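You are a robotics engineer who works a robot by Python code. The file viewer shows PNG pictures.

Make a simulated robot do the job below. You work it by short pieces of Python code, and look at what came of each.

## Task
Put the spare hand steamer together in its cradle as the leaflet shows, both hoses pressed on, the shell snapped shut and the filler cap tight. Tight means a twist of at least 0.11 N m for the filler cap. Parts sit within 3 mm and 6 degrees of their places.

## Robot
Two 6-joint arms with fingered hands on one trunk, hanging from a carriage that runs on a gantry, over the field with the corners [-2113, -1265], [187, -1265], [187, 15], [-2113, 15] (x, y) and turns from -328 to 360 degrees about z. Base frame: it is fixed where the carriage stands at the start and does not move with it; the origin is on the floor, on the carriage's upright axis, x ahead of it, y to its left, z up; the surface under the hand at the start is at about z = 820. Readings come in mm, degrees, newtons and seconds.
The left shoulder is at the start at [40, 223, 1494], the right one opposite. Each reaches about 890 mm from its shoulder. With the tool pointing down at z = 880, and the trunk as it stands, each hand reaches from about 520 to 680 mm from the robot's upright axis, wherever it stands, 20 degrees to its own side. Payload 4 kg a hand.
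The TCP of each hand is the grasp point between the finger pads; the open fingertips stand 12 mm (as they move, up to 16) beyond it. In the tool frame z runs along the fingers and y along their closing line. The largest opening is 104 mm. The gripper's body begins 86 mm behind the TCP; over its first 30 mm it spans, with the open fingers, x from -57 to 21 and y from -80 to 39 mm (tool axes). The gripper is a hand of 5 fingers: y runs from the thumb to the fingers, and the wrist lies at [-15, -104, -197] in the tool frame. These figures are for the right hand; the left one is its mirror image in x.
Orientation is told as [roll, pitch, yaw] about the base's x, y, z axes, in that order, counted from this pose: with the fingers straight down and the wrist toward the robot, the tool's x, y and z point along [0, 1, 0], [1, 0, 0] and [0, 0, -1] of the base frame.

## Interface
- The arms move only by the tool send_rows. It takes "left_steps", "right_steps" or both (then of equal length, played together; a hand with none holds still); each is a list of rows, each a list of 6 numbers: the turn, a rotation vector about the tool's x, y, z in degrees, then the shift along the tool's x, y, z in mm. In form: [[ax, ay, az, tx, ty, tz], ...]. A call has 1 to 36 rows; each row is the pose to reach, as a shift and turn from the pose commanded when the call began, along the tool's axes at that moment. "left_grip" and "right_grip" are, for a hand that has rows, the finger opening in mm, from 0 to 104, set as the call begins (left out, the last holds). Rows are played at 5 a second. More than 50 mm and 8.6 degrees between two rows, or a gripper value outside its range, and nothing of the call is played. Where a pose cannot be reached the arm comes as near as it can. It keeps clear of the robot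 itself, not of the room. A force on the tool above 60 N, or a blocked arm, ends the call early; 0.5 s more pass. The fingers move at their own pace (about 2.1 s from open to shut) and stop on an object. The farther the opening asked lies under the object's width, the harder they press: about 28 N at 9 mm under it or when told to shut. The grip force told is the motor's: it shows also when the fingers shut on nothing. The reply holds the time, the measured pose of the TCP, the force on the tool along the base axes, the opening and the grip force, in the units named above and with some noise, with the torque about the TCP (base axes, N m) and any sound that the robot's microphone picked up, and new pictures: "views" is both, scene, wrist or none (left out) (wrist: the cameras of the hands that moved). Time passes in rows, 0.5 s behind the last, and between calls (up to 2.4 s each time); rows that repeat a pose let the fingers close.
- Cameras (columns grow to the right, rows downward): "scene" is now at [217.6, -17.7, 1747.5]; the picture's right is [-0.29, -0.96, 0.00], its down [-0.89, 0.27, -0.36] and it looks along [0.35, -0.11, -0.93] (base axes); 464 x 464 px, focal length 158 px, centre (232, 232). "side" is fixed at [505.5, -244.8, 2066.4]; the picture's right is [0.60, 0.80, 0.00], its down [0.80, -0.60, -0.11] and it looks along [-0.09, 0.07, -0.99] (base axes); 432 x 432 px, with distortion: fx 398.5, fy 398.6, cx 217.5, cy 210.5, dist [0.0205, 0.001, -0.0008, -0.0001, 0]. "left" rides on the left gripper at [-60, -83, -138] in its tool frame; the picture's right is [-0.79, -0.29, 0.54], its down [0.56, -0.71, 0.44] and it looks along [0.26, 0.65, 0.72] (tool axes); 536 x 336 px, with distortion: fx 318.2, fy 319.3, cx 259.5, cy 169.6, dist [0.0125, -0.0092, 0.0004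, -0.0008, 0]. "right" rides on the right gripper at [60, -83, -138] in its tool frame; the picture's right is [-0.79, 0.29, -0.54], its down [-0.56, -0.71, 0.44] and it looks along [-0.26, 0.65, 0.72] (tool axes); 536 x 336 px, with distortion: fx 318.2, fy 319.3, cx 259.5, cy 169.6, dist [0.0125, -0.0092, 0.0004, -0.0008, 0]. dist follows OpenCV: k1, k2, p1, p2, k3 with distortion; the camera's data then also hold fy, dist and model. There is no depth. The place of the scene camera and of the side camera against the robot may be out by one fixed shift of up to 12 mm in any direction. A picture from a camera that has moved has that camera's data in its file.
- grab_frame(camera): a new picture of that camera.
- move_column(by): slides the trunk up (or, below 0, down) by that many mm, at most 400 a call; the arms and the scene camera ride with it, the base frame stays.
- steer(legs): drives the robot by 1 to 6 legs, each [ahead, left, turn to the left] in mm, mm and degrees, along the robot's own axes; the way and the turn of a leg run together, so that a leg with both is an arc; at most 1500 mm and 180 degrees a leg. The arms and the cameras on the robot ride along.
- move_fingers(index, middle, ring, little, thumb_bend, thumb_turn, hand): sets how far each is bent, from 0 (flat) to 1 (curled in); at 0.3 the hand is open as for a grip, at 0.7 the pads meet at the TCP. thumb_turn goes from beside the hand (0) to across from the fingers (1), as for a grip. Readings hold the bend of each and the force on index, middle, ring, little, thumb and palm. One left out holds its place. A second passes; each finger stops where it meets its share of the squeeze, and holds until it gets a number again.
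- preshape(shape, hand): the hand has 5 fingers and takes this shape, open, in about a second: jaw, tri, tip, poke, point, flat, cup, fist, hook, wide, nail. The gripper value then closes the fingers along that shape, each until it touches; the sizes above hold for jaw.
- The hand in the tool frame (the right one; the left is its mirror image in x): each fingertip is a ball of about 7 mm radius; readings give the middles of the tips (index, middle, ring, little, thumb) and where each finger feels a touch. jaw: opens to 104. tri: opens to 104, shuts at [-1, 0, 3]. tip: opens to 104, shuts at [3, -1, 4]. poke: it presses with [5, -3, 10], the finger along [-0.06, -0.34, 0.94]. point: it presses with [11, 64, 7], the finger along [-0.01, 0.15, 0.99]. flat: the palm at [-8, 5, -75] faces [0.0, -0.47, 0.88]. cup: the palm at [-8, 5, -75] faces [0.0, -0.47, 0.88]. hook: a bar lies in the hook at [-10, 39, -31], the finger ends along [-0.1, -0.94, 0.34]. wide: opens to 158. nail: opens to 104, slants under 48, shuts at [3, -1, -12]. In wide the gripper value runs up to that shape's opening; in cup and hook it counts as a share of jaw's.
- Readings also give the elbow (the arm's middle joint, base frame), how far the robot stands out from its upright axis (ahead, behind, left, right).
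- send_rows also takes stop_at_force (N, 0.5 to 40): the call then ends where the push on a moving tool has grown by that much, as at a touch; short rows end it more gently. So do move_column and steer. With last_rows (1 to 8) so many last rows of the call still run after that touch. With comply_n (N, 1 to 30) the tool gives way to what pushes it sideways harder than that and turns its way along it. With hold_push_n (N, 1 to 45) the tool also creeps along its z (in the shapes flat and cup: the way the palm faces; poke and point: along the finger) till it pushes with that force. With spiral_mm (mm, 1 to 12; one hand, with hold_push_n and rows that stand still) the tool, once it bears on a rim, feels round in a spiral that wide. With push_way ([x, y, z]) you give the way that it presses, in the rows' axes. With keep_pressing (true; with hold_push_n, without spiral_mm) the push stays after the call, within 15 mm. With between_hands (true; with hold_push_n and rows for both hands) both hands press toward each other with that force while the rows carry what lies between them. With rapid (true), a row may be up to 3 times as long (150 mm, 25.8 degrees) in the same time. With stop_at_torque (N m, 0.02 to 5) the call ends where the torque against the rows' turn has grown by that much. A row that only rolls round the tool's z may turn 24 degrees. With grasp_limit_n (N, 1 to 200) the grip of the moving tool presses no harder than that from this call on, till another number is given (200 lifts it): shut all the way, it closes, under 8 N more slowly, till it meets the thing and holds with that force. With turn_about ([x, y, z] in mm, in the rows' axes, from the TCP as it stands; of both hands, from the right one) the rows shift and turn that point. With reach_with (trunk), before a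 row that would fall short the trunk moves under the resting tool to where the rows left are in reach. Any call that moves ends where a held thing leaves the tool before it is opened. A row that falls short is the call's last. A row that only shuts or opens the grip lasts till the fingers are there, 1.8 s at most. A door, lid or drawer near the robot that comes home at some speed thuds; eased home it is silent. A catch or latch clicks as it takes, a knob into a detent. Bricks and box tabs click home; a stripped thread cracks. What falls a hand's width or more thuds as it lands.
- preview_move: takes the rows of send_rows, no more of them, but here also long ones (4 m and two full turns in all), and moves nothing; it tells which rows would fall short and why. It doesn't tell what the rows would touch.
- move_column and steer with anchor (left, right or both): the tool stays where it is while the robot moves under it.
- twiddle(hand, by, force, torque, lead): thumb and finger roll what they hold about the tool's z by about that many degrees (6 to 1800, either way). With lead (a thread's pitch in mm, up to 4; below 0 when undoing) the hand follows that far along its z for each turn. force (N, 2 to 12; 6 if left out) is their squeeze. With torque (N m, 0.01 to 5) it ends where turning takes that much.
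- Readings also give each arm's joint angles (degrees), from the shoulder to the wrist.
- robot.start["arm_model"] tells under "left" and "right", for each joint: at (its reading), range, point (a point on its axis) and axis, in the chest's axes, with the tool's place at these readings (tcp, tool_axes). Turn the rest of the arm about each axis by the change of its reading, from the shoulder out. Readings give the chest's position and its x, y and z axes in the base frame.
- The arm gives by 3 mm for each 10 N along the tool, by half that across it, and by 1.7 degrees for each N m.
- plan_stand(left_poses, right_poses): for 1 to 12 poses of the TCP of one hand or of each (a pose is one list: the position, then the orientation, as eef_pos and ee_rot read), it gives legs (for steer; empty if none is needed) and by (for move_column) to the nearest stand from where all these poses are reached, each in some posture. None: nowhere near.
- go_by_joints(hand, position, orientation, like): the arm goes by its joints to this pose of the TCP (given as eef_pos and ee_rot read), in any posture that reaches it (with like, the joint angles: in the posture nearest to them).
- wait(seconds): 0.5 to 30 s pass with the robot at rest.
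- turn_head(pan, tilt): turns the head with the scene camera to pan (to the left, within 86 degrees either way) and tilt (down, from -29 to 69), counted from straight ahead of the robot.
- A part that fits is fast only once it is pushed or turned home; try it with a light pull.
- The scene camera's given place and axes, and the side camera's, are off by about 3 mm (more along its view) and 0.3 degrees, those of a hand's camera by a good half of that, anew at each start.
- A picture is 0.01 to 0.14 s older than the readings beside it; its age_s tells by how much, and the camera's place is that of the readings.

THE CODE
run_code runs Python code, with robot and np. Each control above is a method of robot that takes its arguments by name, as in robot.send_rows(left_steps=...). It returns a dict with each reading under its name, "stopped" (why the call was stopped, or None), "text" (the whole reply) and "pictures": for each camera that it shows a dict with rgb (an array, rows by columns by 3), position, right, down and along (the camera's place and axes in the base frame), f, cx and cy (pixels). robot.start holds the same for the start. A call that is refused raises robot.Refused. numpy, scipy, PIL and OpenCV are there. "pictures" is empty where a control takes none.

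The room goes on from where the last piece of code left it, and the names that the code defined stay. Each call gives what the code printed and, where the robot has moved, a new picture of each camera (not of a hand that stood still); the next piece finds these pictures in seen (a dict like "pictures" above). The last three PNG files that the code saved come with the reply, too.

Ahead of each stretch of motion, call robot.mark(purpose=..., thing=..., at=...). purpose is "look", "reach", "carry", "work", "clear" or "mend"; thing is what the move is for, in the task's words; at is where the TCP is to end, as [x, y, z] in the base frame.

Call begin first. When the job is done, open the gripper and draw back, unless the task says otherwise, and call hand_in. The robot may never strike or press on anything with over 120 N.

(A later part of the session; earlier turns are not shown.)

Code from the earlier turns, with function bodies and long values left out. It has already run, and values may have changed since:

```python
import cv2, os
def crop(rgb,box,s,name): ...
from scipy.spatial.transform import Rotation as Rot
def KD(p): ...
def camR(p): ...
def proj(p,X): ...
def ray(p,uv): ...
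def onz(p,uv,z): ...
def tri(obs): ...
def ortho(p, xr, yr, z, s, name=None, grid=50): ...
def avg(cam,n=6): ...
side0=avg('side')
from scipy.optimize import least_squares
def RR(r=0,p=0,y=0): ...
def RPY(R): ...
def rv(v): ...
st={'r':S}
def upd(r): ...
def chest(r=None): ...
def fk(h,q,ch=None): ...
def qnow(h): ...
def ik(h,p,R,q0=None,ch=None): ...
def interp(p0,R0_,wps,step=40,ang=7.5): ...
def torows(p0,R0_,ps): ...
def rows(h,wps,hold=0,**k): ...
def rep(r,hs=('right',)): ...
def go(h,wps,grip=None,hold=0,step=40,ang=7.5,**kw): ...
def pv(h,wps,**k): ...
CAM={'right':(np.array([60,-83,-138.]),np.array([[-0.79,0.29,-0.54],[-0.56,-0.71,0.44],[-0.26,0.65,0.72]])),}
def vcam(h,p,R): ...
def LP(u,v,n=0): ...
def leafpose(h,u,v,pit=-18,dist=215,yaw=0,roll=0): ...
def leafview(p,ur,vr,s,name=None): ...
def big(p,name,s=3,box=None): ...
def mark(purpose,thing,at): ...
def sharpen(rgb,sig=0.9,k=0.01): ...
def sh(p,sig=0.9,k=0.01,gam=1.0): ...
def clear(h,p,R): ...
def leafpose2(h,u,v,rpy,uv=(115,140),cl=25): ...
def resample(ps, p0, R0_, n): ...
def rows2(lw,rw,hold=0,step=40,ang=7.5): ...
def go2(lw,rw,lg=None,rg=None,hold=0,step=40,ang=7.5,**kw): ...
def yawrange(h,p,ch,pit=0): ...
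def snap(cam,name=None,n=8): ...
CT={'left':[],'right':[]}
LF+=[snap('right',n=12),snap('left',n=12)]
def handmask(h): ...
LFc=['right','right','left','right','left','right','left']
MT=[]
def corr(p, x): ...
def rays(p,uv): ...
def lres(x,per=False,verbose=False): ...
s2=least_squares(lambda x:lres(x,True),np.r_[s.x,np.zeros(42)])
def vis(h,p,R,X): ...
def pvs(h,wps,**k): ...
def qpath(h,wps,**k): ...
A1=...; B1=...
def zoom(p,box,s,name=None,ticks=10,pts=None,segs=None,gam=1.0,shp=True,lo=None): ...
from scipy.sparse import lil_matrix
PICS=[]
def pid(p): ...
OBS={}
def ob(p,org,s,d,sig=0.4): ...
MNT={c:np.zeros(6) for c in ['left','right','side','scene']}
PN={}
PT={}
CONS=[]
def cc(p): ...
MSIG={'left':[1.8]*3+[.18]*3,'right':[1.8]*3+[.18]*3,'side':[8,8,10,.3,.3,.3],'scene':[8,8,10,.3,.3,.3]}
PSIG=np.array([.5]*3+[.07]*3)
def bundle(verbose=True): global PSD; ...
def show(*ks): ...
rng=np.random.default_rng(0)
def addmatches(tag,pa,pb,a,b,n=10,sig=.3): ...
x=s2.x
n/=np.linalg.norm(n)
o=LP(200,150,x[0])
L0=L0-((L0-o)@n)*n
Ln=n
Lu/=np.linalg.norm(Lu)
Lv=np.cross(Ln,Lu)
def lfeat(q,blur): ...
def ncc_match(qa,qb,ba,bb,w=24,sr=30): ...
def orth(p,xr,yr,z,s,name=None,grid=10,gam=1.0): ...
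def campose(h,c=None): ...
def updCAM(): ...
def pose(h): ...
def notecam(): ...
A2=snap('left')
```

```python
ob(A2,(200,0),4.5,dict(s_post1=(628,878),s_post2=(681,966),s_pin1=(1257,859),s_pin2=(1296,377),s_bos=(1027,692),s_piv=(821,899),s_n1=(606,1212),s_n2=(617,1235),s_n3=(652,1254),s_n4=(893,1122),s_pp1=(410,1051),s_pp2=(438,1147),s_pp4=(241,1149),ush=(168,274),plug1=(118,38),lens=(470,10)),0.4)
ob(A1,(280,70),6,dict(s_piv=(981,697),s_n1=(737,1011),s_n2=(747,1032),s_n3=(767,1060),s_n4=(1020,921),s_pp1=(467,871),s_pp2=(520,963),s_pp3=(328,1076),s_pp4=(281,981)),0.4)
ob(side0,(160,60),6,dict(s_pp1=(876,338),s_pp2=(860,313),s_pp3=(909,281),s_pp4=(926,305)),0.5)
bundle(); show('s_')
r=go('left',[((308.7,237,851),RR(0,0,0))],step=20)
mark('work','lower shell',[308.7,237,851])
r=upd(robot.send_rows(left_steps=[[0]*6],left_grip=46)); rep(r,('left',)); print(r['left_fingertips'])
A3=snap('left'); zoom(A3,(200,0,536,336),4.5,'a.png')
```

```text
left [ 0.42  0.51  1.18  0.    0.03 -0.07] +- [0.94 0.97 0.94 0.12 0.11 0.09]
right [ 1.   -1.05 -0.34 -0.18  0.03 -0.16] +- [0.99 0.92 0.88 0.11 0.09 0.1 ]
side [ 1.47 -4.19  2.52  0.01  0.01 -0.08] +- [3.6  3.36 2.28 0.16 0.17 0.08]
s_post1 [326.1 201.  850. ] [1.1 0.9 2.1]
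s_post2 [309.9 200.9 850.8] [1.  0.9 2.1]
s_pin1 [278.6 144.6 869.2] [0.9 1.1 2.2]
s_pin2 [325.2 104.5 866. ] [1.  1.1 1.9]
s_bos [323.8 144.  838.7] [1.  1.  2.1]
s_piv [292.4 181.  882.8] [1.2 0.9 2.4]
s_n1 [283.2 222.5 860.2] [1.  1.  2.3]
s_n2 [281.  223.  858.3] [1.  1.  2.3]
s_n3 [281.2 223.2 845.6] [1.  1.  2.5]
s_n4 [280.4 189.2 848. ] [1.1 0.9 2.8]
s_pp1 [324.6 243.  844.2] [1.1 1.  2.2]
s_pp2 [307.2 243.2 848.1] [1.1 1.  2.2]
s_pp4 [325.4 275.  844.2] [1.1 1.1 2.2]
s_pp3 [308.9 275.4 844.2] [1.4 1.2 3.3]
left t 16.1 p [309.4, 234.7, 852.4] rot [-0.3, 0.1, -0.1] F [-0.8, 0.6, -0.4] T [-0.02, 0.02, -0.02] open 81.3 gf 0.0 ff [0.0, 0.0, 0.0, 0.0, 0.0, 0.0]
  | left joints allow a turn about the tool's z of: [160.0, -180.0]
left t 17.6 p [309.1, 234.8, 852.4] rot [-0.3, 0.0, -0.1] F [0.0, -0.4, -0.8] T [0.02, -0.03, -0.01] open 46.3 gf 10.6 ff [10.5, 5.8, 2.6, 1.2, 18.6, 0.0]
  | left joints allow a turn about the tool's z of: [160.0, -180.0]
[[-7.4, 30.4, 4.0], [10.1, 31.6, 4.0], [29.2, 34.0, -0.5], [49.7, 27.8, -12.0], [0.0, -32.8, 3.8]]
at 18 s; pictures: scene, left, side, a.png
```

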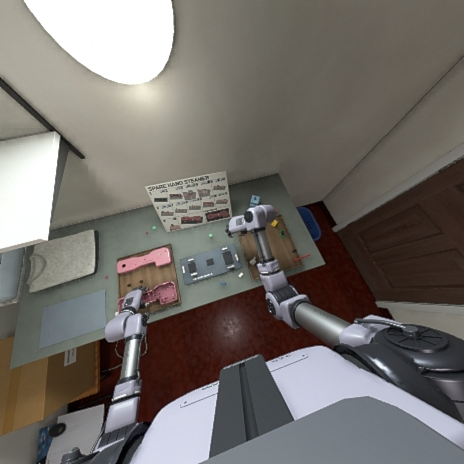

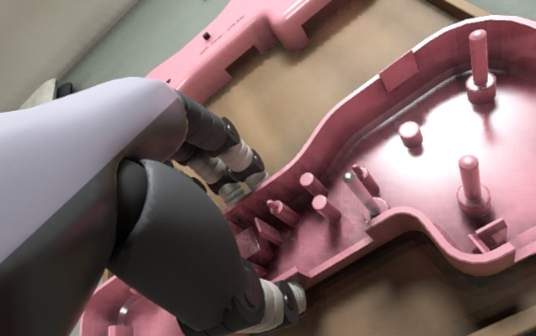

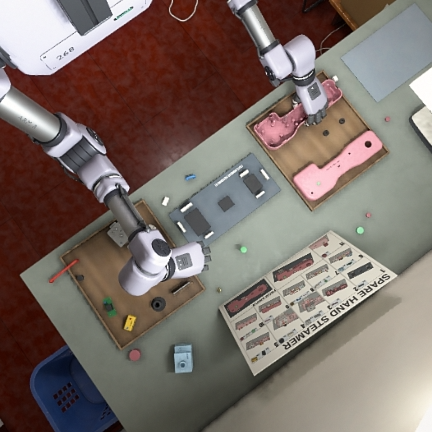

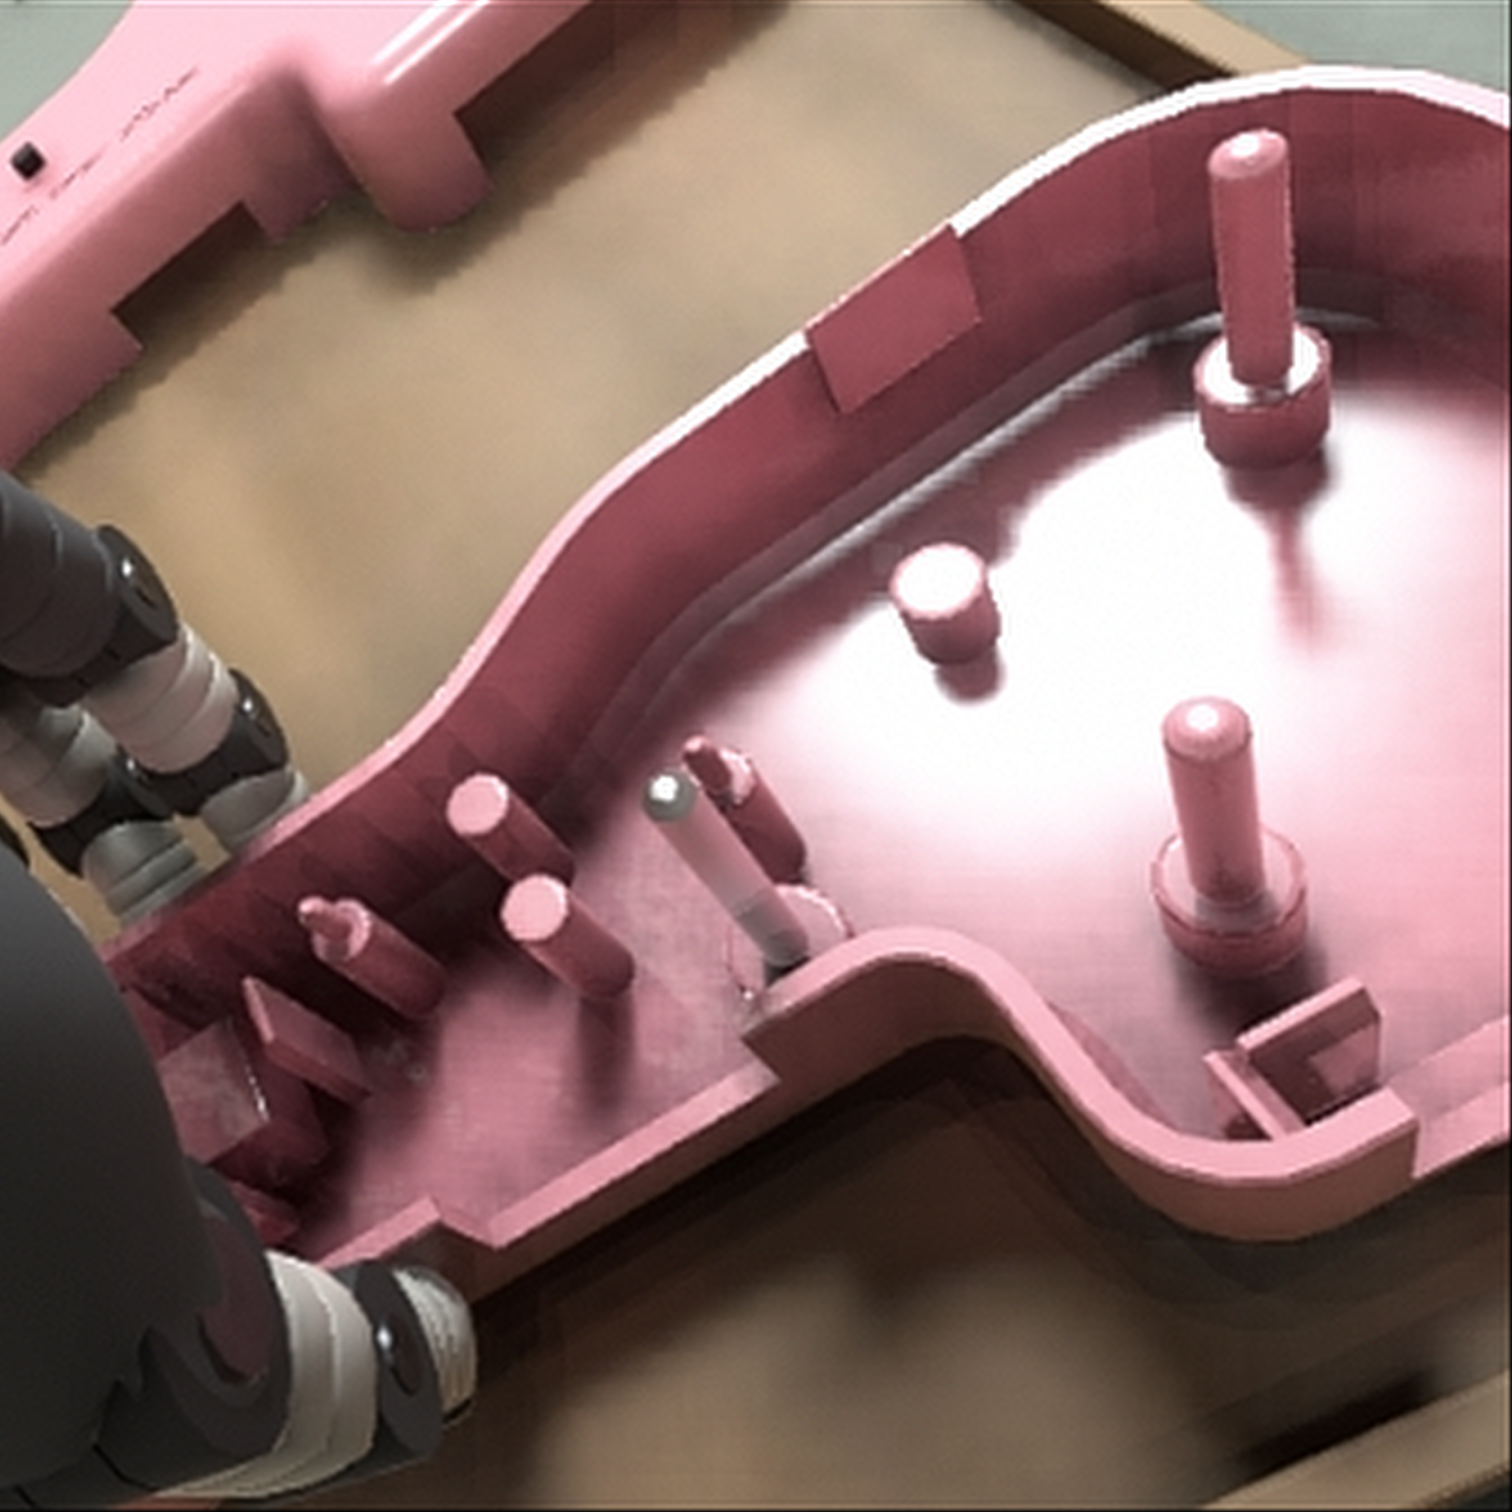

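```python
d3=dict(s_post1=(478,803),s_post2=(535,908),s_pin1=(1207,728),s_pin2=(1248,155),s_bos=(939,580),s_piv=(669,794),s_n1=(430,1198),s_n2=(442,1222),s_n3=(493,1248),s_n4=(779,1077))
for k,v in d3.items():
    uv=np.array([200,0])+np.array(v)/4.5; print(k,onz(cc(A3),uv,PT[k][2])-PT[k])
print(pose('left'))
orth(A3,(240,370),(90,260),858.5,8,'a.png')
```

```text
s_post1 [0.97 0.16 0.  ]
s_post2 [0.26 0.01 0.  ]
s_pin1 [ 1.54 -1.23  0.  ]
s_pin2 [ 3.39 -1.15  0.  ]
s_bos [ 1.43 -0.03  0.  ]
s_piv [ 0.83 -0.74  0.  ]
s_n1 [-0.05 -0.48  0.  ]
s_n2 [ 0.28 -0.52  0.  ]
s_n3 [ 0.2  -0.31  0.  ]
s_n4 [ 0.74 -1.21  0.  ]
(array([309.14, 234.44, 852.29]), array([[ 0.,  1., -0.],
       [ 1., -0., -0.],
       [-0., -0., -1.]]))
at 18 s; pictures: a.png
```

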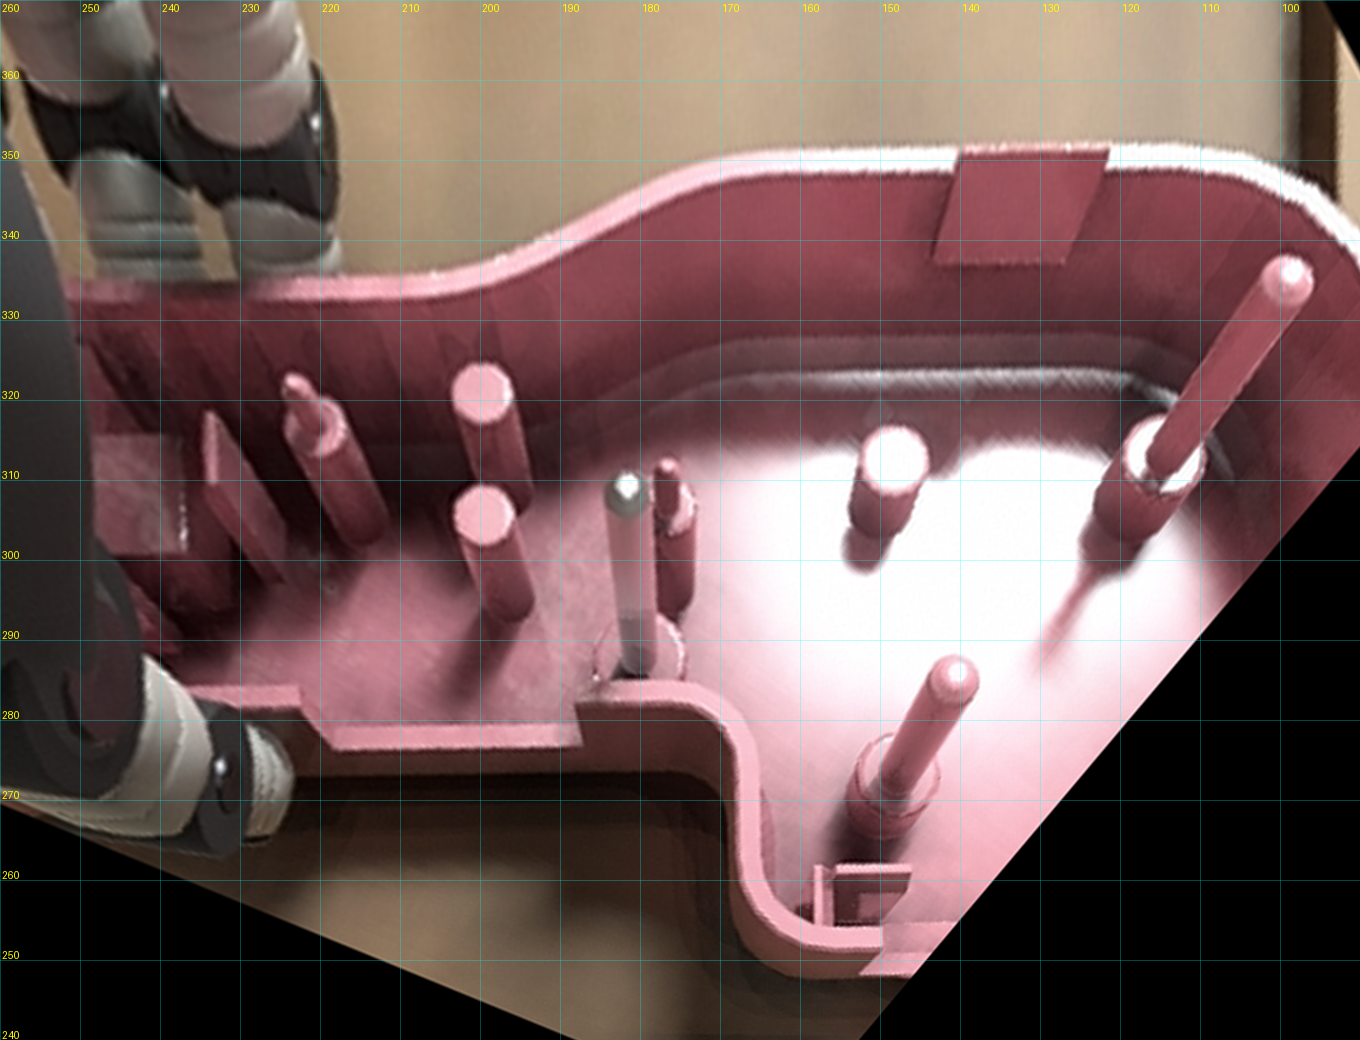

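```python
p0,Rg=pose('left'); Rt=rv([0,0,-0.9])@Rg
w=[(p0+[0,0,25],Rg,25),(p0+[15,-25,62],Rg),((392.3,63,918),Rt)]
print(pvs('left',w))
mark('carry','lower shell',[392.3,-128,862])
r=go('left',w,step=35)
if not r['stopped']:
    r=upd(robot.steer(legs=[[0,-191,0]])); rep(r,('left','right')); notecam()
    A4=snap('left'); B2=snap('right'); sd2=snap('side')
    zoom(A4,(200,0,536,336),4.5,'a.png'); zoom(B2,(0,0,300,336),4.5,'b.png'); print(pose('left'))
```

```text
every row is in reach
left t 19.7 p [391.5, 63.8, 918.9] rot [0.0, 0.1, -1.0] F [0.9, 0.1, -1.2] T [0.02, 0.0, 0.02] open 48.2 gf 7.5 ff [4.0, 2.8, 0.7, 0.0, 7.7, 0.0]
  | left joints allow a turn about the tool's z of: [130.0, -20.0]
left t 21.6 p [389.9, -127.8, 918.8] rot [-0.1, 0.0, -0.9] F [-0.6, -0.7, -2.1] T [0.01, -0.03, -0.03] open 48.5 gf 7.0 ff [4.8, 3.0, 0.6, 0.0, 8.4, 0.0]
right t 21.6 p [453.8, -488.5, 990.7] rot [-0.1, 0.1, 71.9] F [0.6, 0.0, 0.4] T [-0.01, 0.02, -0.03] open 28.7 gf 0.1 ff [0.1, 0.0, 0.0, 0.0, 0.0, 0.0]
(array([ 390.28, -127.52,  918.67]), array([[ 0.02,  1.  , -0.  ],
       [ 1.  , -0.02, -0.  ],
       [-0.  , -0.  , -1.  ]]))
at 22 s; pictures: scene, right, left, side, a.png, b.png
```

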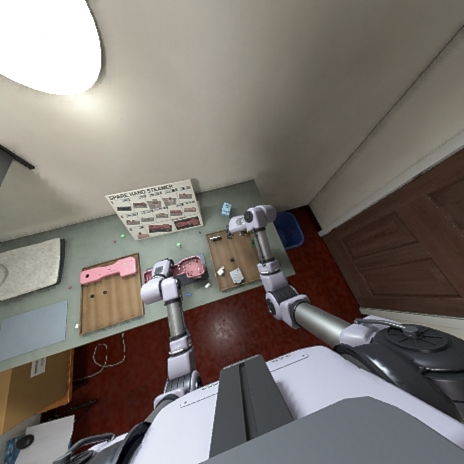

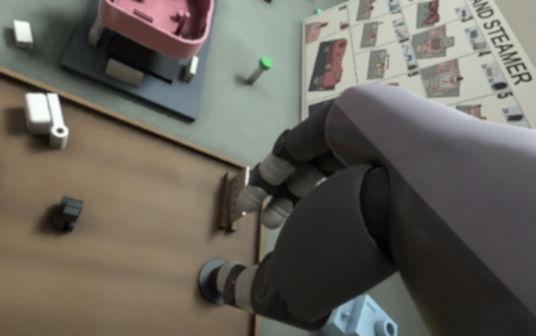

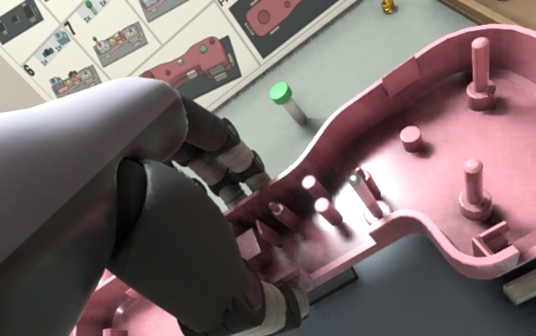

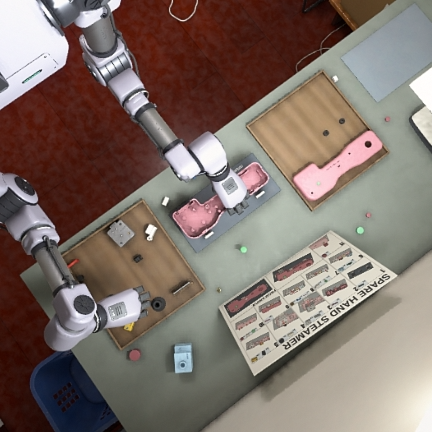

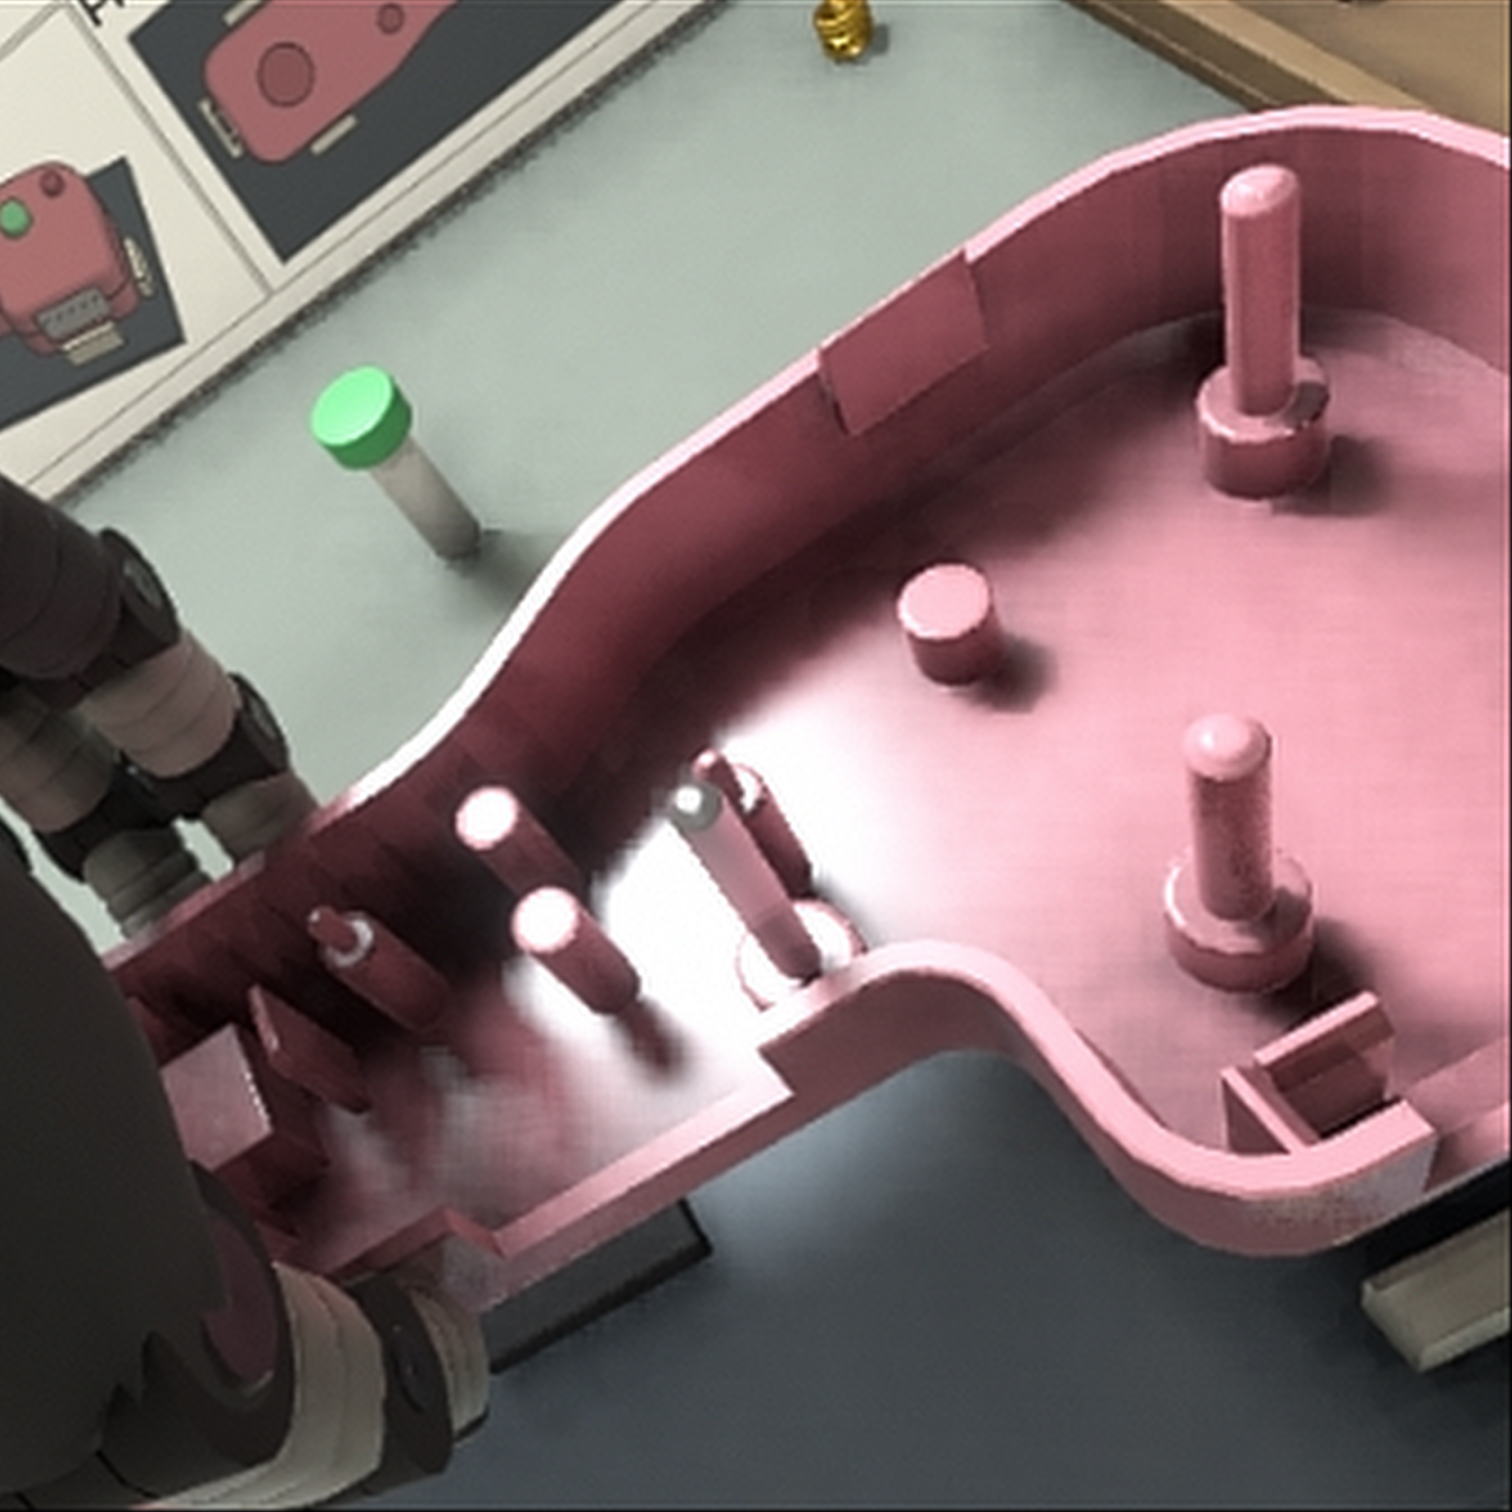

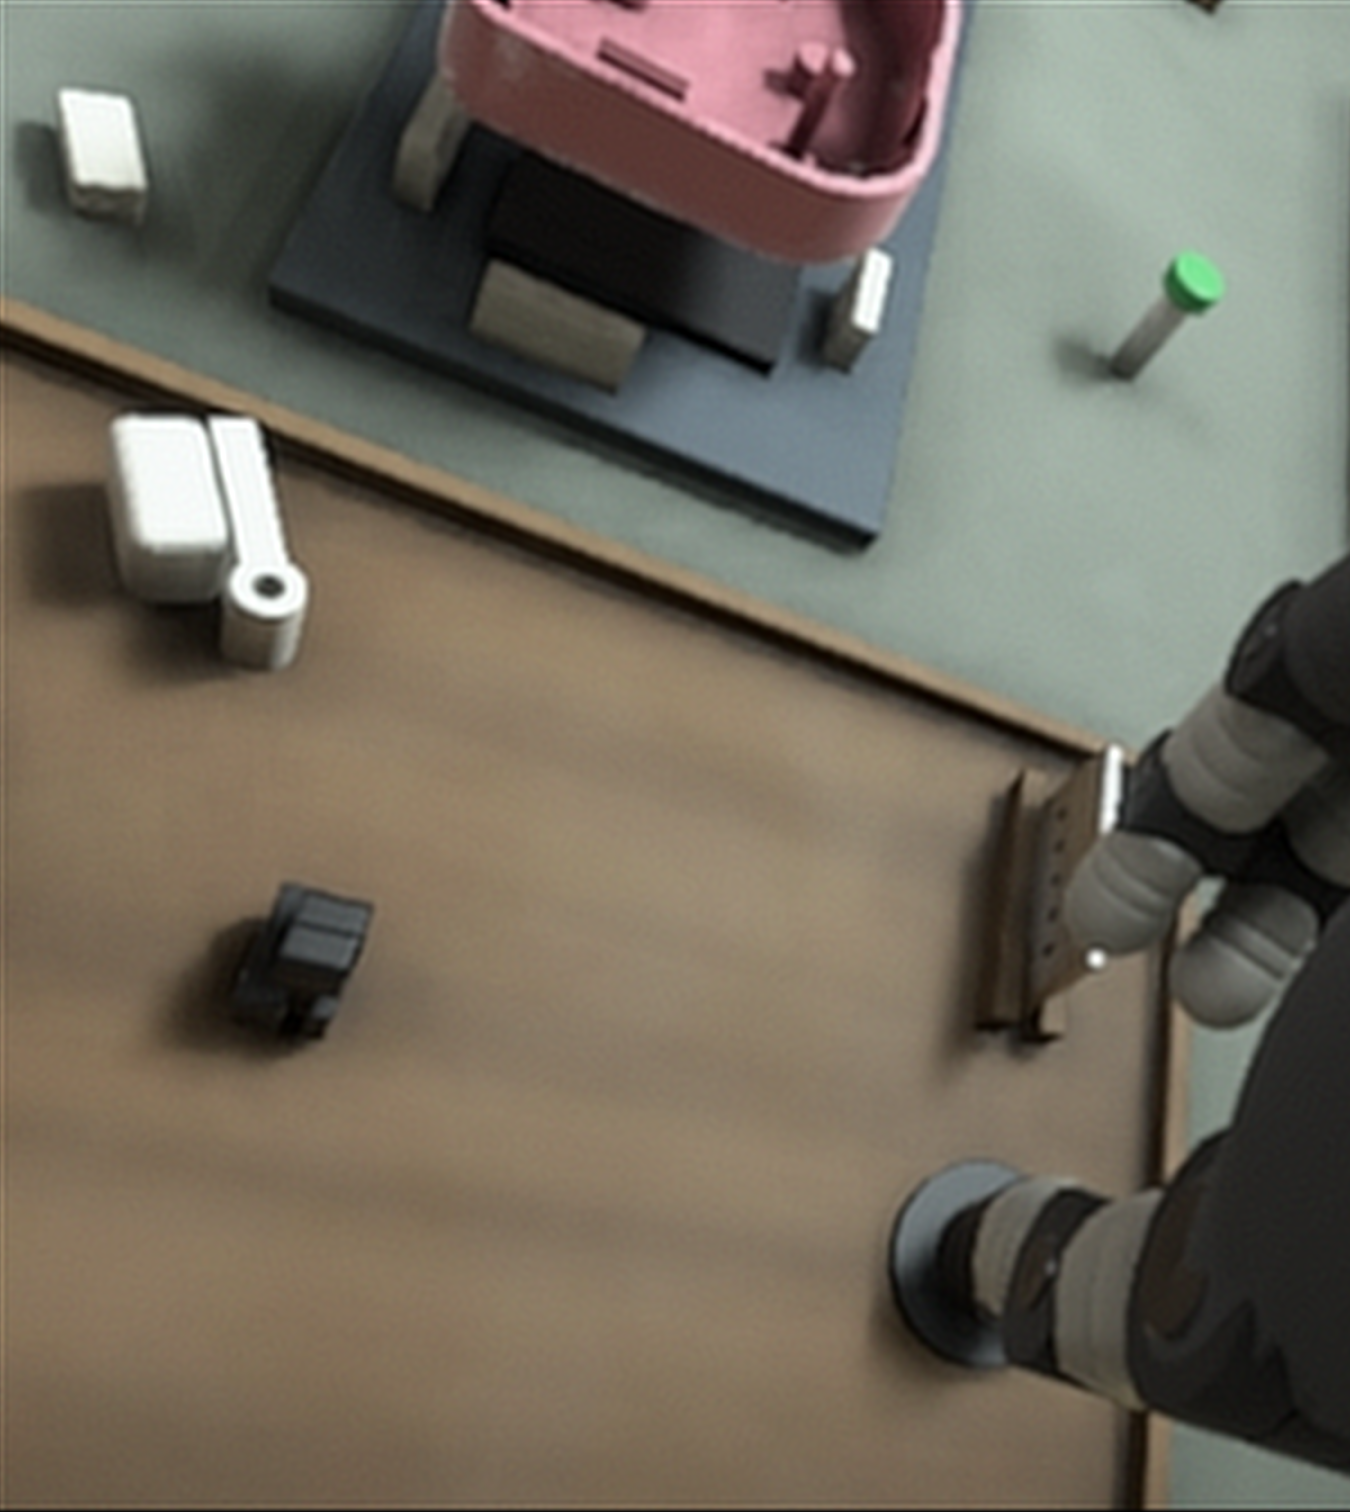

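```python
def fitrigid(model,obs,x0=None,c=None,prior=None):
    # model: name->3D ; obs: list of (picture, {name:uv}); returns R,t with X=R(m-c)+c+t
    c=np.mean(list(model.values()),0) if c is None else np.array(c,float)
    def f(x):
        R=rv(x[3:]); out=[]
        for p,d in obs:
            ks=[k for k in d if k in model]
            out.append((proj(p,(np.array([model[k] for k in ks])-c)@R.T+c+x[:3])-np.array([d[k] for k in ks])).ravel())
        if prior is not None: out.append((x-prior[0])/prior[1]*0.4)
        return np.concatenate(out)
    s=least_squares(f,np.zeros(6) if x0 is None else np.array(x0,float),loss='soft_l1')
    return s.x,np.sqrt(np.mean(s.fun**2))
def uvd(org,s,d): return {k:np.array(org,float)+np.array(v,float)/s for k,v in d.items()}
# shell points as held at A3
M3={k:onz(cc(A3),v,PT[k][2]) for k,v in uvd((200,0),4.5,d3).items()}
for k,v,z in [('tabA',(806,329),862),('tabB',(951,224),862),('tabC',(841,416),850),('tabD',(981,321),850),('fr1',(1394,1088),858.5),('fr2',(1419,1121),858.5)]: M3[k]=onz(cc(A3),np.array([200,0])+np.array(v)/4.5,z)
d4=uvd((200,0),4.5,dict(s_post1=(488,818),s_post2=(546,919),s_pin1=(1227,745),s_pin2=(1260,190),s_bos=(946,602),s_piv=(695,804),s_n3=(500,1257),s_n4=(793,1093),tabA=(816,349),tabB=(966,250),tabC=(849,436),tabD=(989,344),fr1=(1405,1097),fr2=(1435,1132)))
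x,e=fitrigid(M3,[(cc(A4),d4)],[82,-362,66,0,0,0],c=(308.3,233.7,858.5)); print(x,e)
db=uvd((0,0),4.5,dict(s_pin2=(839,63),s_bos=(811,53)))
x,e=fitrigid(M3,[(cc(A4),d4),(cc(B2),db)],[82,-362,66,0,0,0],c=(308.3,233.7,858.5)); print(x,e)
ob(B2,(0,0),4.5,dict(ph4=(777,361),ph1=(486,237),cr4=(878,535),cr1=(269,286),filt=(1194,281)))
ob(B1,(0,0),5,dict(cr4=(829,1393))); ob(A4,(200,0),4.5,dict(filt=(356,406),pm1=(705,1240))); ob(side0,(160,60),6,dict(filt=(499,1135),cr1=(50,930)))
bundle(); show('p','cr','filt')
orth(B2,(305,475),(-320,-180),835,6,'b.png');orth(sd2,(305,475),(-300,50),920,4.5,'c.png')
```

```text
[  80.39 -361.76   65.72    1.79    0.08   -0.39] 0.47998722284024337
[  80.22 -361.66   66.      1.67    0.29   -0.45] 2.0011580381381835
left [ 1.2  -0.11  0.73  0.06  0.04 -0.14] +- [0.86 0.92 0.91 0.12 0.11 0.08]
right [ 2.05 -1.34  0.26 -0.2   0.05 -0.2 ] +- [0.9  0.89 0.83 0.1  0.09 0.09]
side [ 1.2  -3.97  1.5  -0.04 -0.02 -0.1 ] +- [3.47 3.32 2.06 0.16 0.17 0.08]
plug1 [683.1 204.6 834. ] [1.2 1.1 1.8]
pm1 [ 375.  -146.8  841.5] [0.7 0.8 2.2]
pm2 [ 375.7 -106.6  841.5] [0.7 1.6 2.5]
pm3 [ 410.7 -106.2  840.9] [0.7 1.5 2.4]
pm4 [ 409.8 -146.3  841.6] [0.7 1.5 2.6]
ph1 [ 348.7 -256.5  842.1] [0.7 0.9 2.1]
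ph2 [ 349.  -208.7  844.7] [0.7 1.5 3.3]
ph3 [ 422.5 -207.4  843.4] [0.7 1.3 3. ]
ph4 [ 422.  -256.   844.3] [0.6 0.9 2.1]
pt1 [366.3 -40.3 839.3] [0.8 1.7 2.3]
pt2 [367.1  -4.2 843.1] [0.8 1.7 2.2]
pt3 [418.3  -3.  842.2] [0.8 1.6 2.1]
pt4 [417.9 -39.6 840.3] [0.8 1.6 2.2]
cr3 [460.5  35.7 836.6] [0.9 1.6 2.1]
cr4 [ 461.3 -289.6  833.8] [0.7 0.9 2.1]
cr1 [ 313.1 -291.1  834. ] [0.9 1.4 2.5]
filt [ 536.8 -171.1  871.8] [0.8 0.8 1.7]
at 22 s; pictures: b.png, c.png
```

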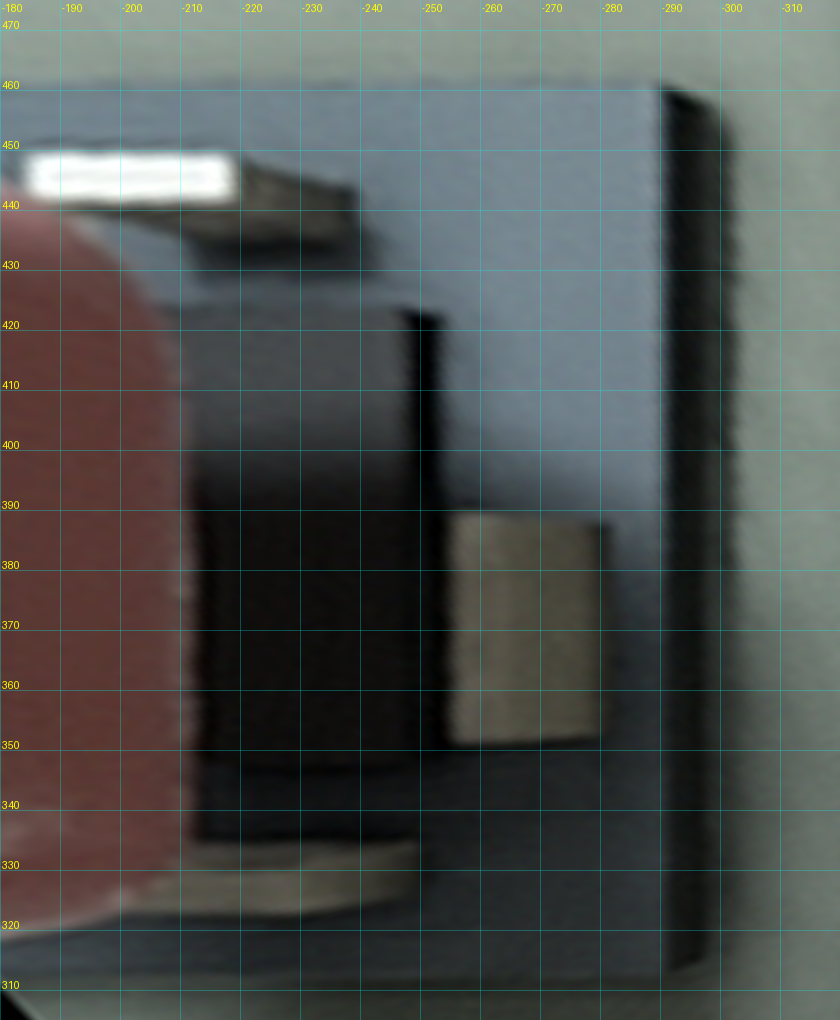

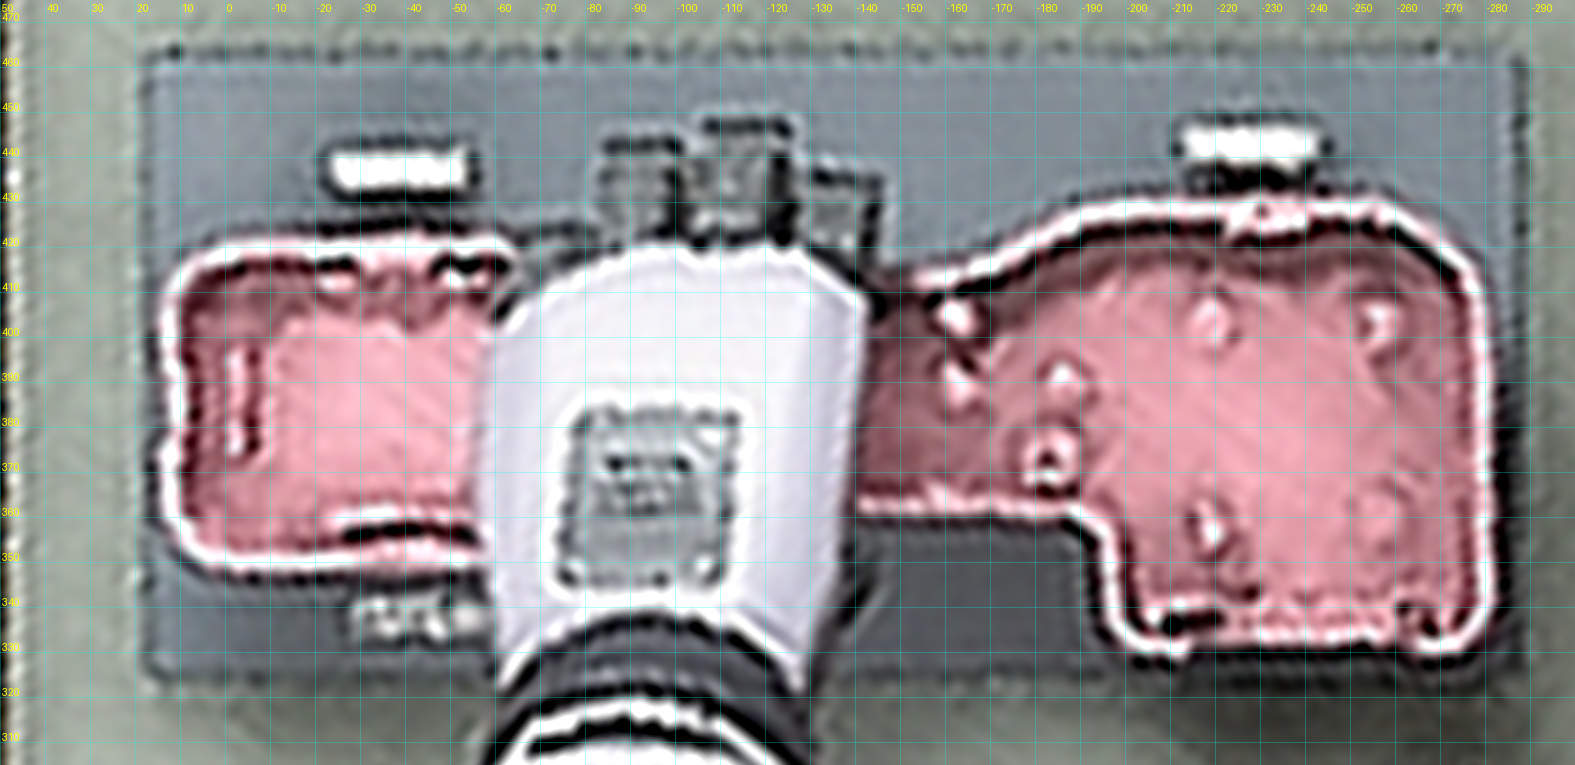

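```python
def kabsch(A,B):
    a=A.mean(0);b=B.mean(0);U,_,Vt=np.linalg.svd((B-b).T@(A-a));R=U@np.diag([1,1,np.linalg.det(U@Vt)])@Vt;return R,b-R@a
def rigidcon(ka,kb,sig=0.15):
    n=len(ka)
    def fn(X):
        R,t=kabsch(X[:n],X[n:]); return ((X[:n]@R.T+t-X[n:])/sig).ravel()
    CONS.append((list(ka)+list(kb),fn))
def levelcon(ks,sig=0.15): CONS.append((list(ks),lambda X:(X[:,2]-X[:,2].mean())/sig))
def opx(p,xr,yr,z,s,px): return proj(p,np.array([xr[1]-px[1]/s,yr[1]-px[0]/s,z]))
c2=cc(sd2)
for k,px in dict(post1=(955,318),post2=(958,383),pin1=(1210,524),pin2=(1380,322),bos=(1213,323),piv=(1048,462)).items():
    OBS[(pid(sd2),'h_'+k)]=(opx(c2,(305,475),(-300,50),920,4.5,px),0.5); OBS[(pid(A4),'h_'+k)]=(d4['s_'+k],0.4)
OBS[(pid(B2),'h_pin2')]=(db['s_pin2'],.5);OBS[(pid(B2),'h_bos')]=(db['s_bos'],.6)
ks=['post1','post2','pin1','pin2','bos','piv']; rigidcon(['s_'+k for k in ks],['h_'+k for k in ks])
levelcon(['pm1','pm2','pm3','pm4','ph1','ph2','ph3','ph4','pt1','pt2','pt3','pt4']); levelcon(['cr1','cr3','cr4']); levelcon(['s_post1','s_post2']); levelcon(['s_pin1','s_pin2']); levelcon(['s_pp1','s_pp2','s_pp3','s_pp4']);levelcon(['s_n1','s_n2']);levelcon(['s_n3','s_n4']);levelcon(['uh1','uh2'])
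bundle(); show('s_','h_','pm','ph4','cr')
orth(B1,(305,475),(-300,50),PT['cr1'][2],4.5,'b.png')
```

```text
left [ 0.92  0.09  0.87 -0.02  0.06 -0.13] +- [0.84 0.88 0.89 0.11 0.1  0.08]
right [ 1.68 -1.26  0.12 -0.22  0.03 -0.22] +- [0.87 0.84 0.83 0.1  0.08 0.09]
side [ 1.23 -5.35  0.79 -0.07 -0.02 -0.07] +- [3.32 3.02 1.91 0.14 0.16 0.07]
pm1 [ 374.5 -146.4  840.9] [0.6 0.7 1.6]
pm2 [ 375.2 -106.3  840.9] [0.7 0.8 1.6]
pm3 [ 410.1 -106.3  840.9] [0.7 0.9 1.6]
pm4 [ 409.4 -145.9  840.9] [0.7 0.8 1.6]
ph4 [ 422.  -254.8  840.9] [0.6 0.6 1.6]
cr3 [460.6  38.7 833.3] [0.9 1.3 1.7]
s_post1 [325.9 200.  850.8] [0.9 0.7 1.7]
s_post2 [310.2 199.9 850.8] [0.8 0.7 1.7]
s_pin1 [278.8 143.8 869.7] [0.7 0.7 1.5]
s_pin2 [323.4 105.2 869.7] [0.7 0.8 1.5]
s_bos [322.9 143.6 841.2] [0.7 0.7 1.6]
s_piv [293.8 179.9 880.4] [0.9 0.7 2. ]
s_n1 [283.8 221.8 859.1] [0.9 0.8 2. ]
s_n2 [280.9 221.9 859.1] [0.9 0.8 2. ]
s_n3 [281.2 222.1 846.4] [0.9 0.8 2.2]
s_n4 [281.2 188.2 846.4] [0.9 0.7 2.2]
s_pp1 [324.1 241.8 845.5] [0.9 0.8 1.8]
s_pp2 [308.5 243.  845.6] [0.9 0.8 1.8]
s_pp4 [324.9 273.7 845.5] [0.9 0.9 1.8]
s_pp3 [308.5 274.2 845.5] [0.9 0.9 1.8]
cr4 [ 461.  -289.8  833.2] [0.7 0.6 1.7]
cr1 [ 312.7 -291.5  833.2] [0.7 0.9 1.7]
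h_post1 [ 404.2 -161.6  916.9] [0.8 0.6 1.6]
h_post2 [ 388.5 -161.8  917.1] [0.8 0.6 1.6]
h_pin1 [ 358.1 -218.9  934.8] [0.6 0.6 1.5]
h_pin2 [ 403.1 -256.8  932.8] [0.6 0.6 1.4]
h_bos [ 401.6 -217.5  905.5] [0.6 0.6 1.5]
h_piv [ 372.8 -183.   946.3] [0.9 0.6 1.8]
at 22 s; pictures: b.png
```

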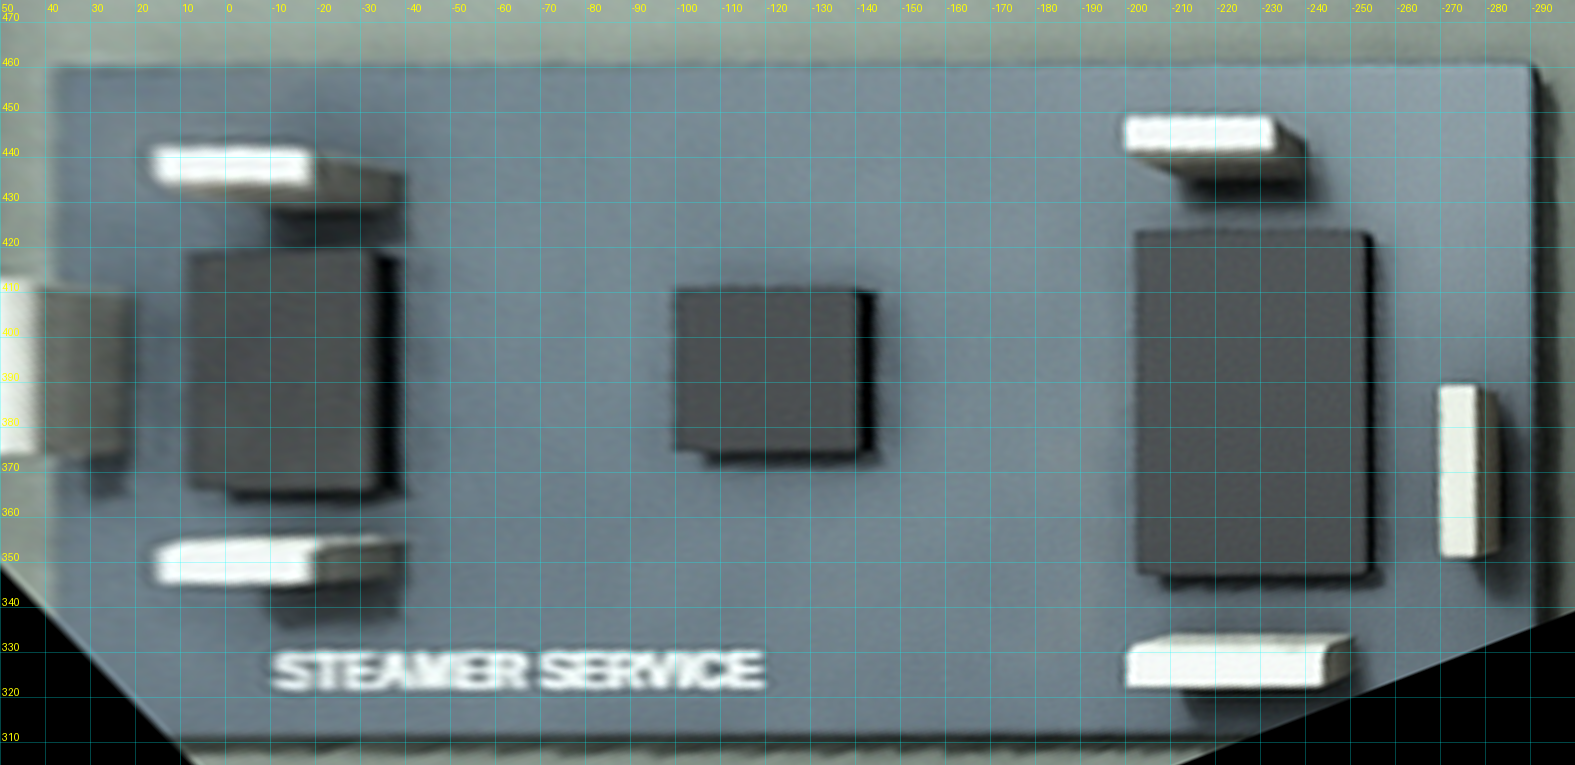

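```python
p0,Rg=pose('left'); Rt=rv([-1.7,0,-0.7])@Rg
r=go('left',[(p0+[6,1.2,-27],Rt,20)])
r=go('left',[(pose('left')[0]+[0,0,-32],Rt,5)],stop_at_force=4,comply_n=2)
A5=snap('left'); B3=snap('right'); sd3=snap('side')
zoom(A5,(200,0,536,336),3,'a.png'); zoom(B3,(40,0,240,130),6,'b.png',gam=.7);orth(sd3,(305,475),(-300,50),865,4,'c.png')
```

```text
left t 22.4 p [398.5, -125.1, 890.6] rot [-1.6, -0.1, -1.5] F [-0.3, 0.6, -0.8] T [-0.04, -0.01, 0.01] open 48.4 gf 7.6 ff [4.2, 2.9, 0.8, 0.0, 7.9, 0.0]
  | left joints allow a turn about the tool's z of: [170.0, -30.0]
STOPPED: stopped in row 5 (left hand): the force on the tool changed by as much as was asked; the commanded pose now lies on the row's line, as far along as the tool got
left t 23.8 p [398.3, -124.9, 876.2] rot [-2.1, 0.2, -1.4] F [-0.1, 0.4, -1.1] T [0.01, -0.02, 0.02] open 48.4 gf 7.5 ff [4.5, 2.5, 0.5, 0.1, 7.7, 0.0]
  | left joints allow a turn about the tool's z of: [170.0, -40.0] / stopped in row 5 (left hand): the force on the tool changed by as much as was asked; the commanded pose now lies on the row's line, as far along as the tool got
at 24 s; pictures: scene, left, side, a.png, b.png, c.png
```

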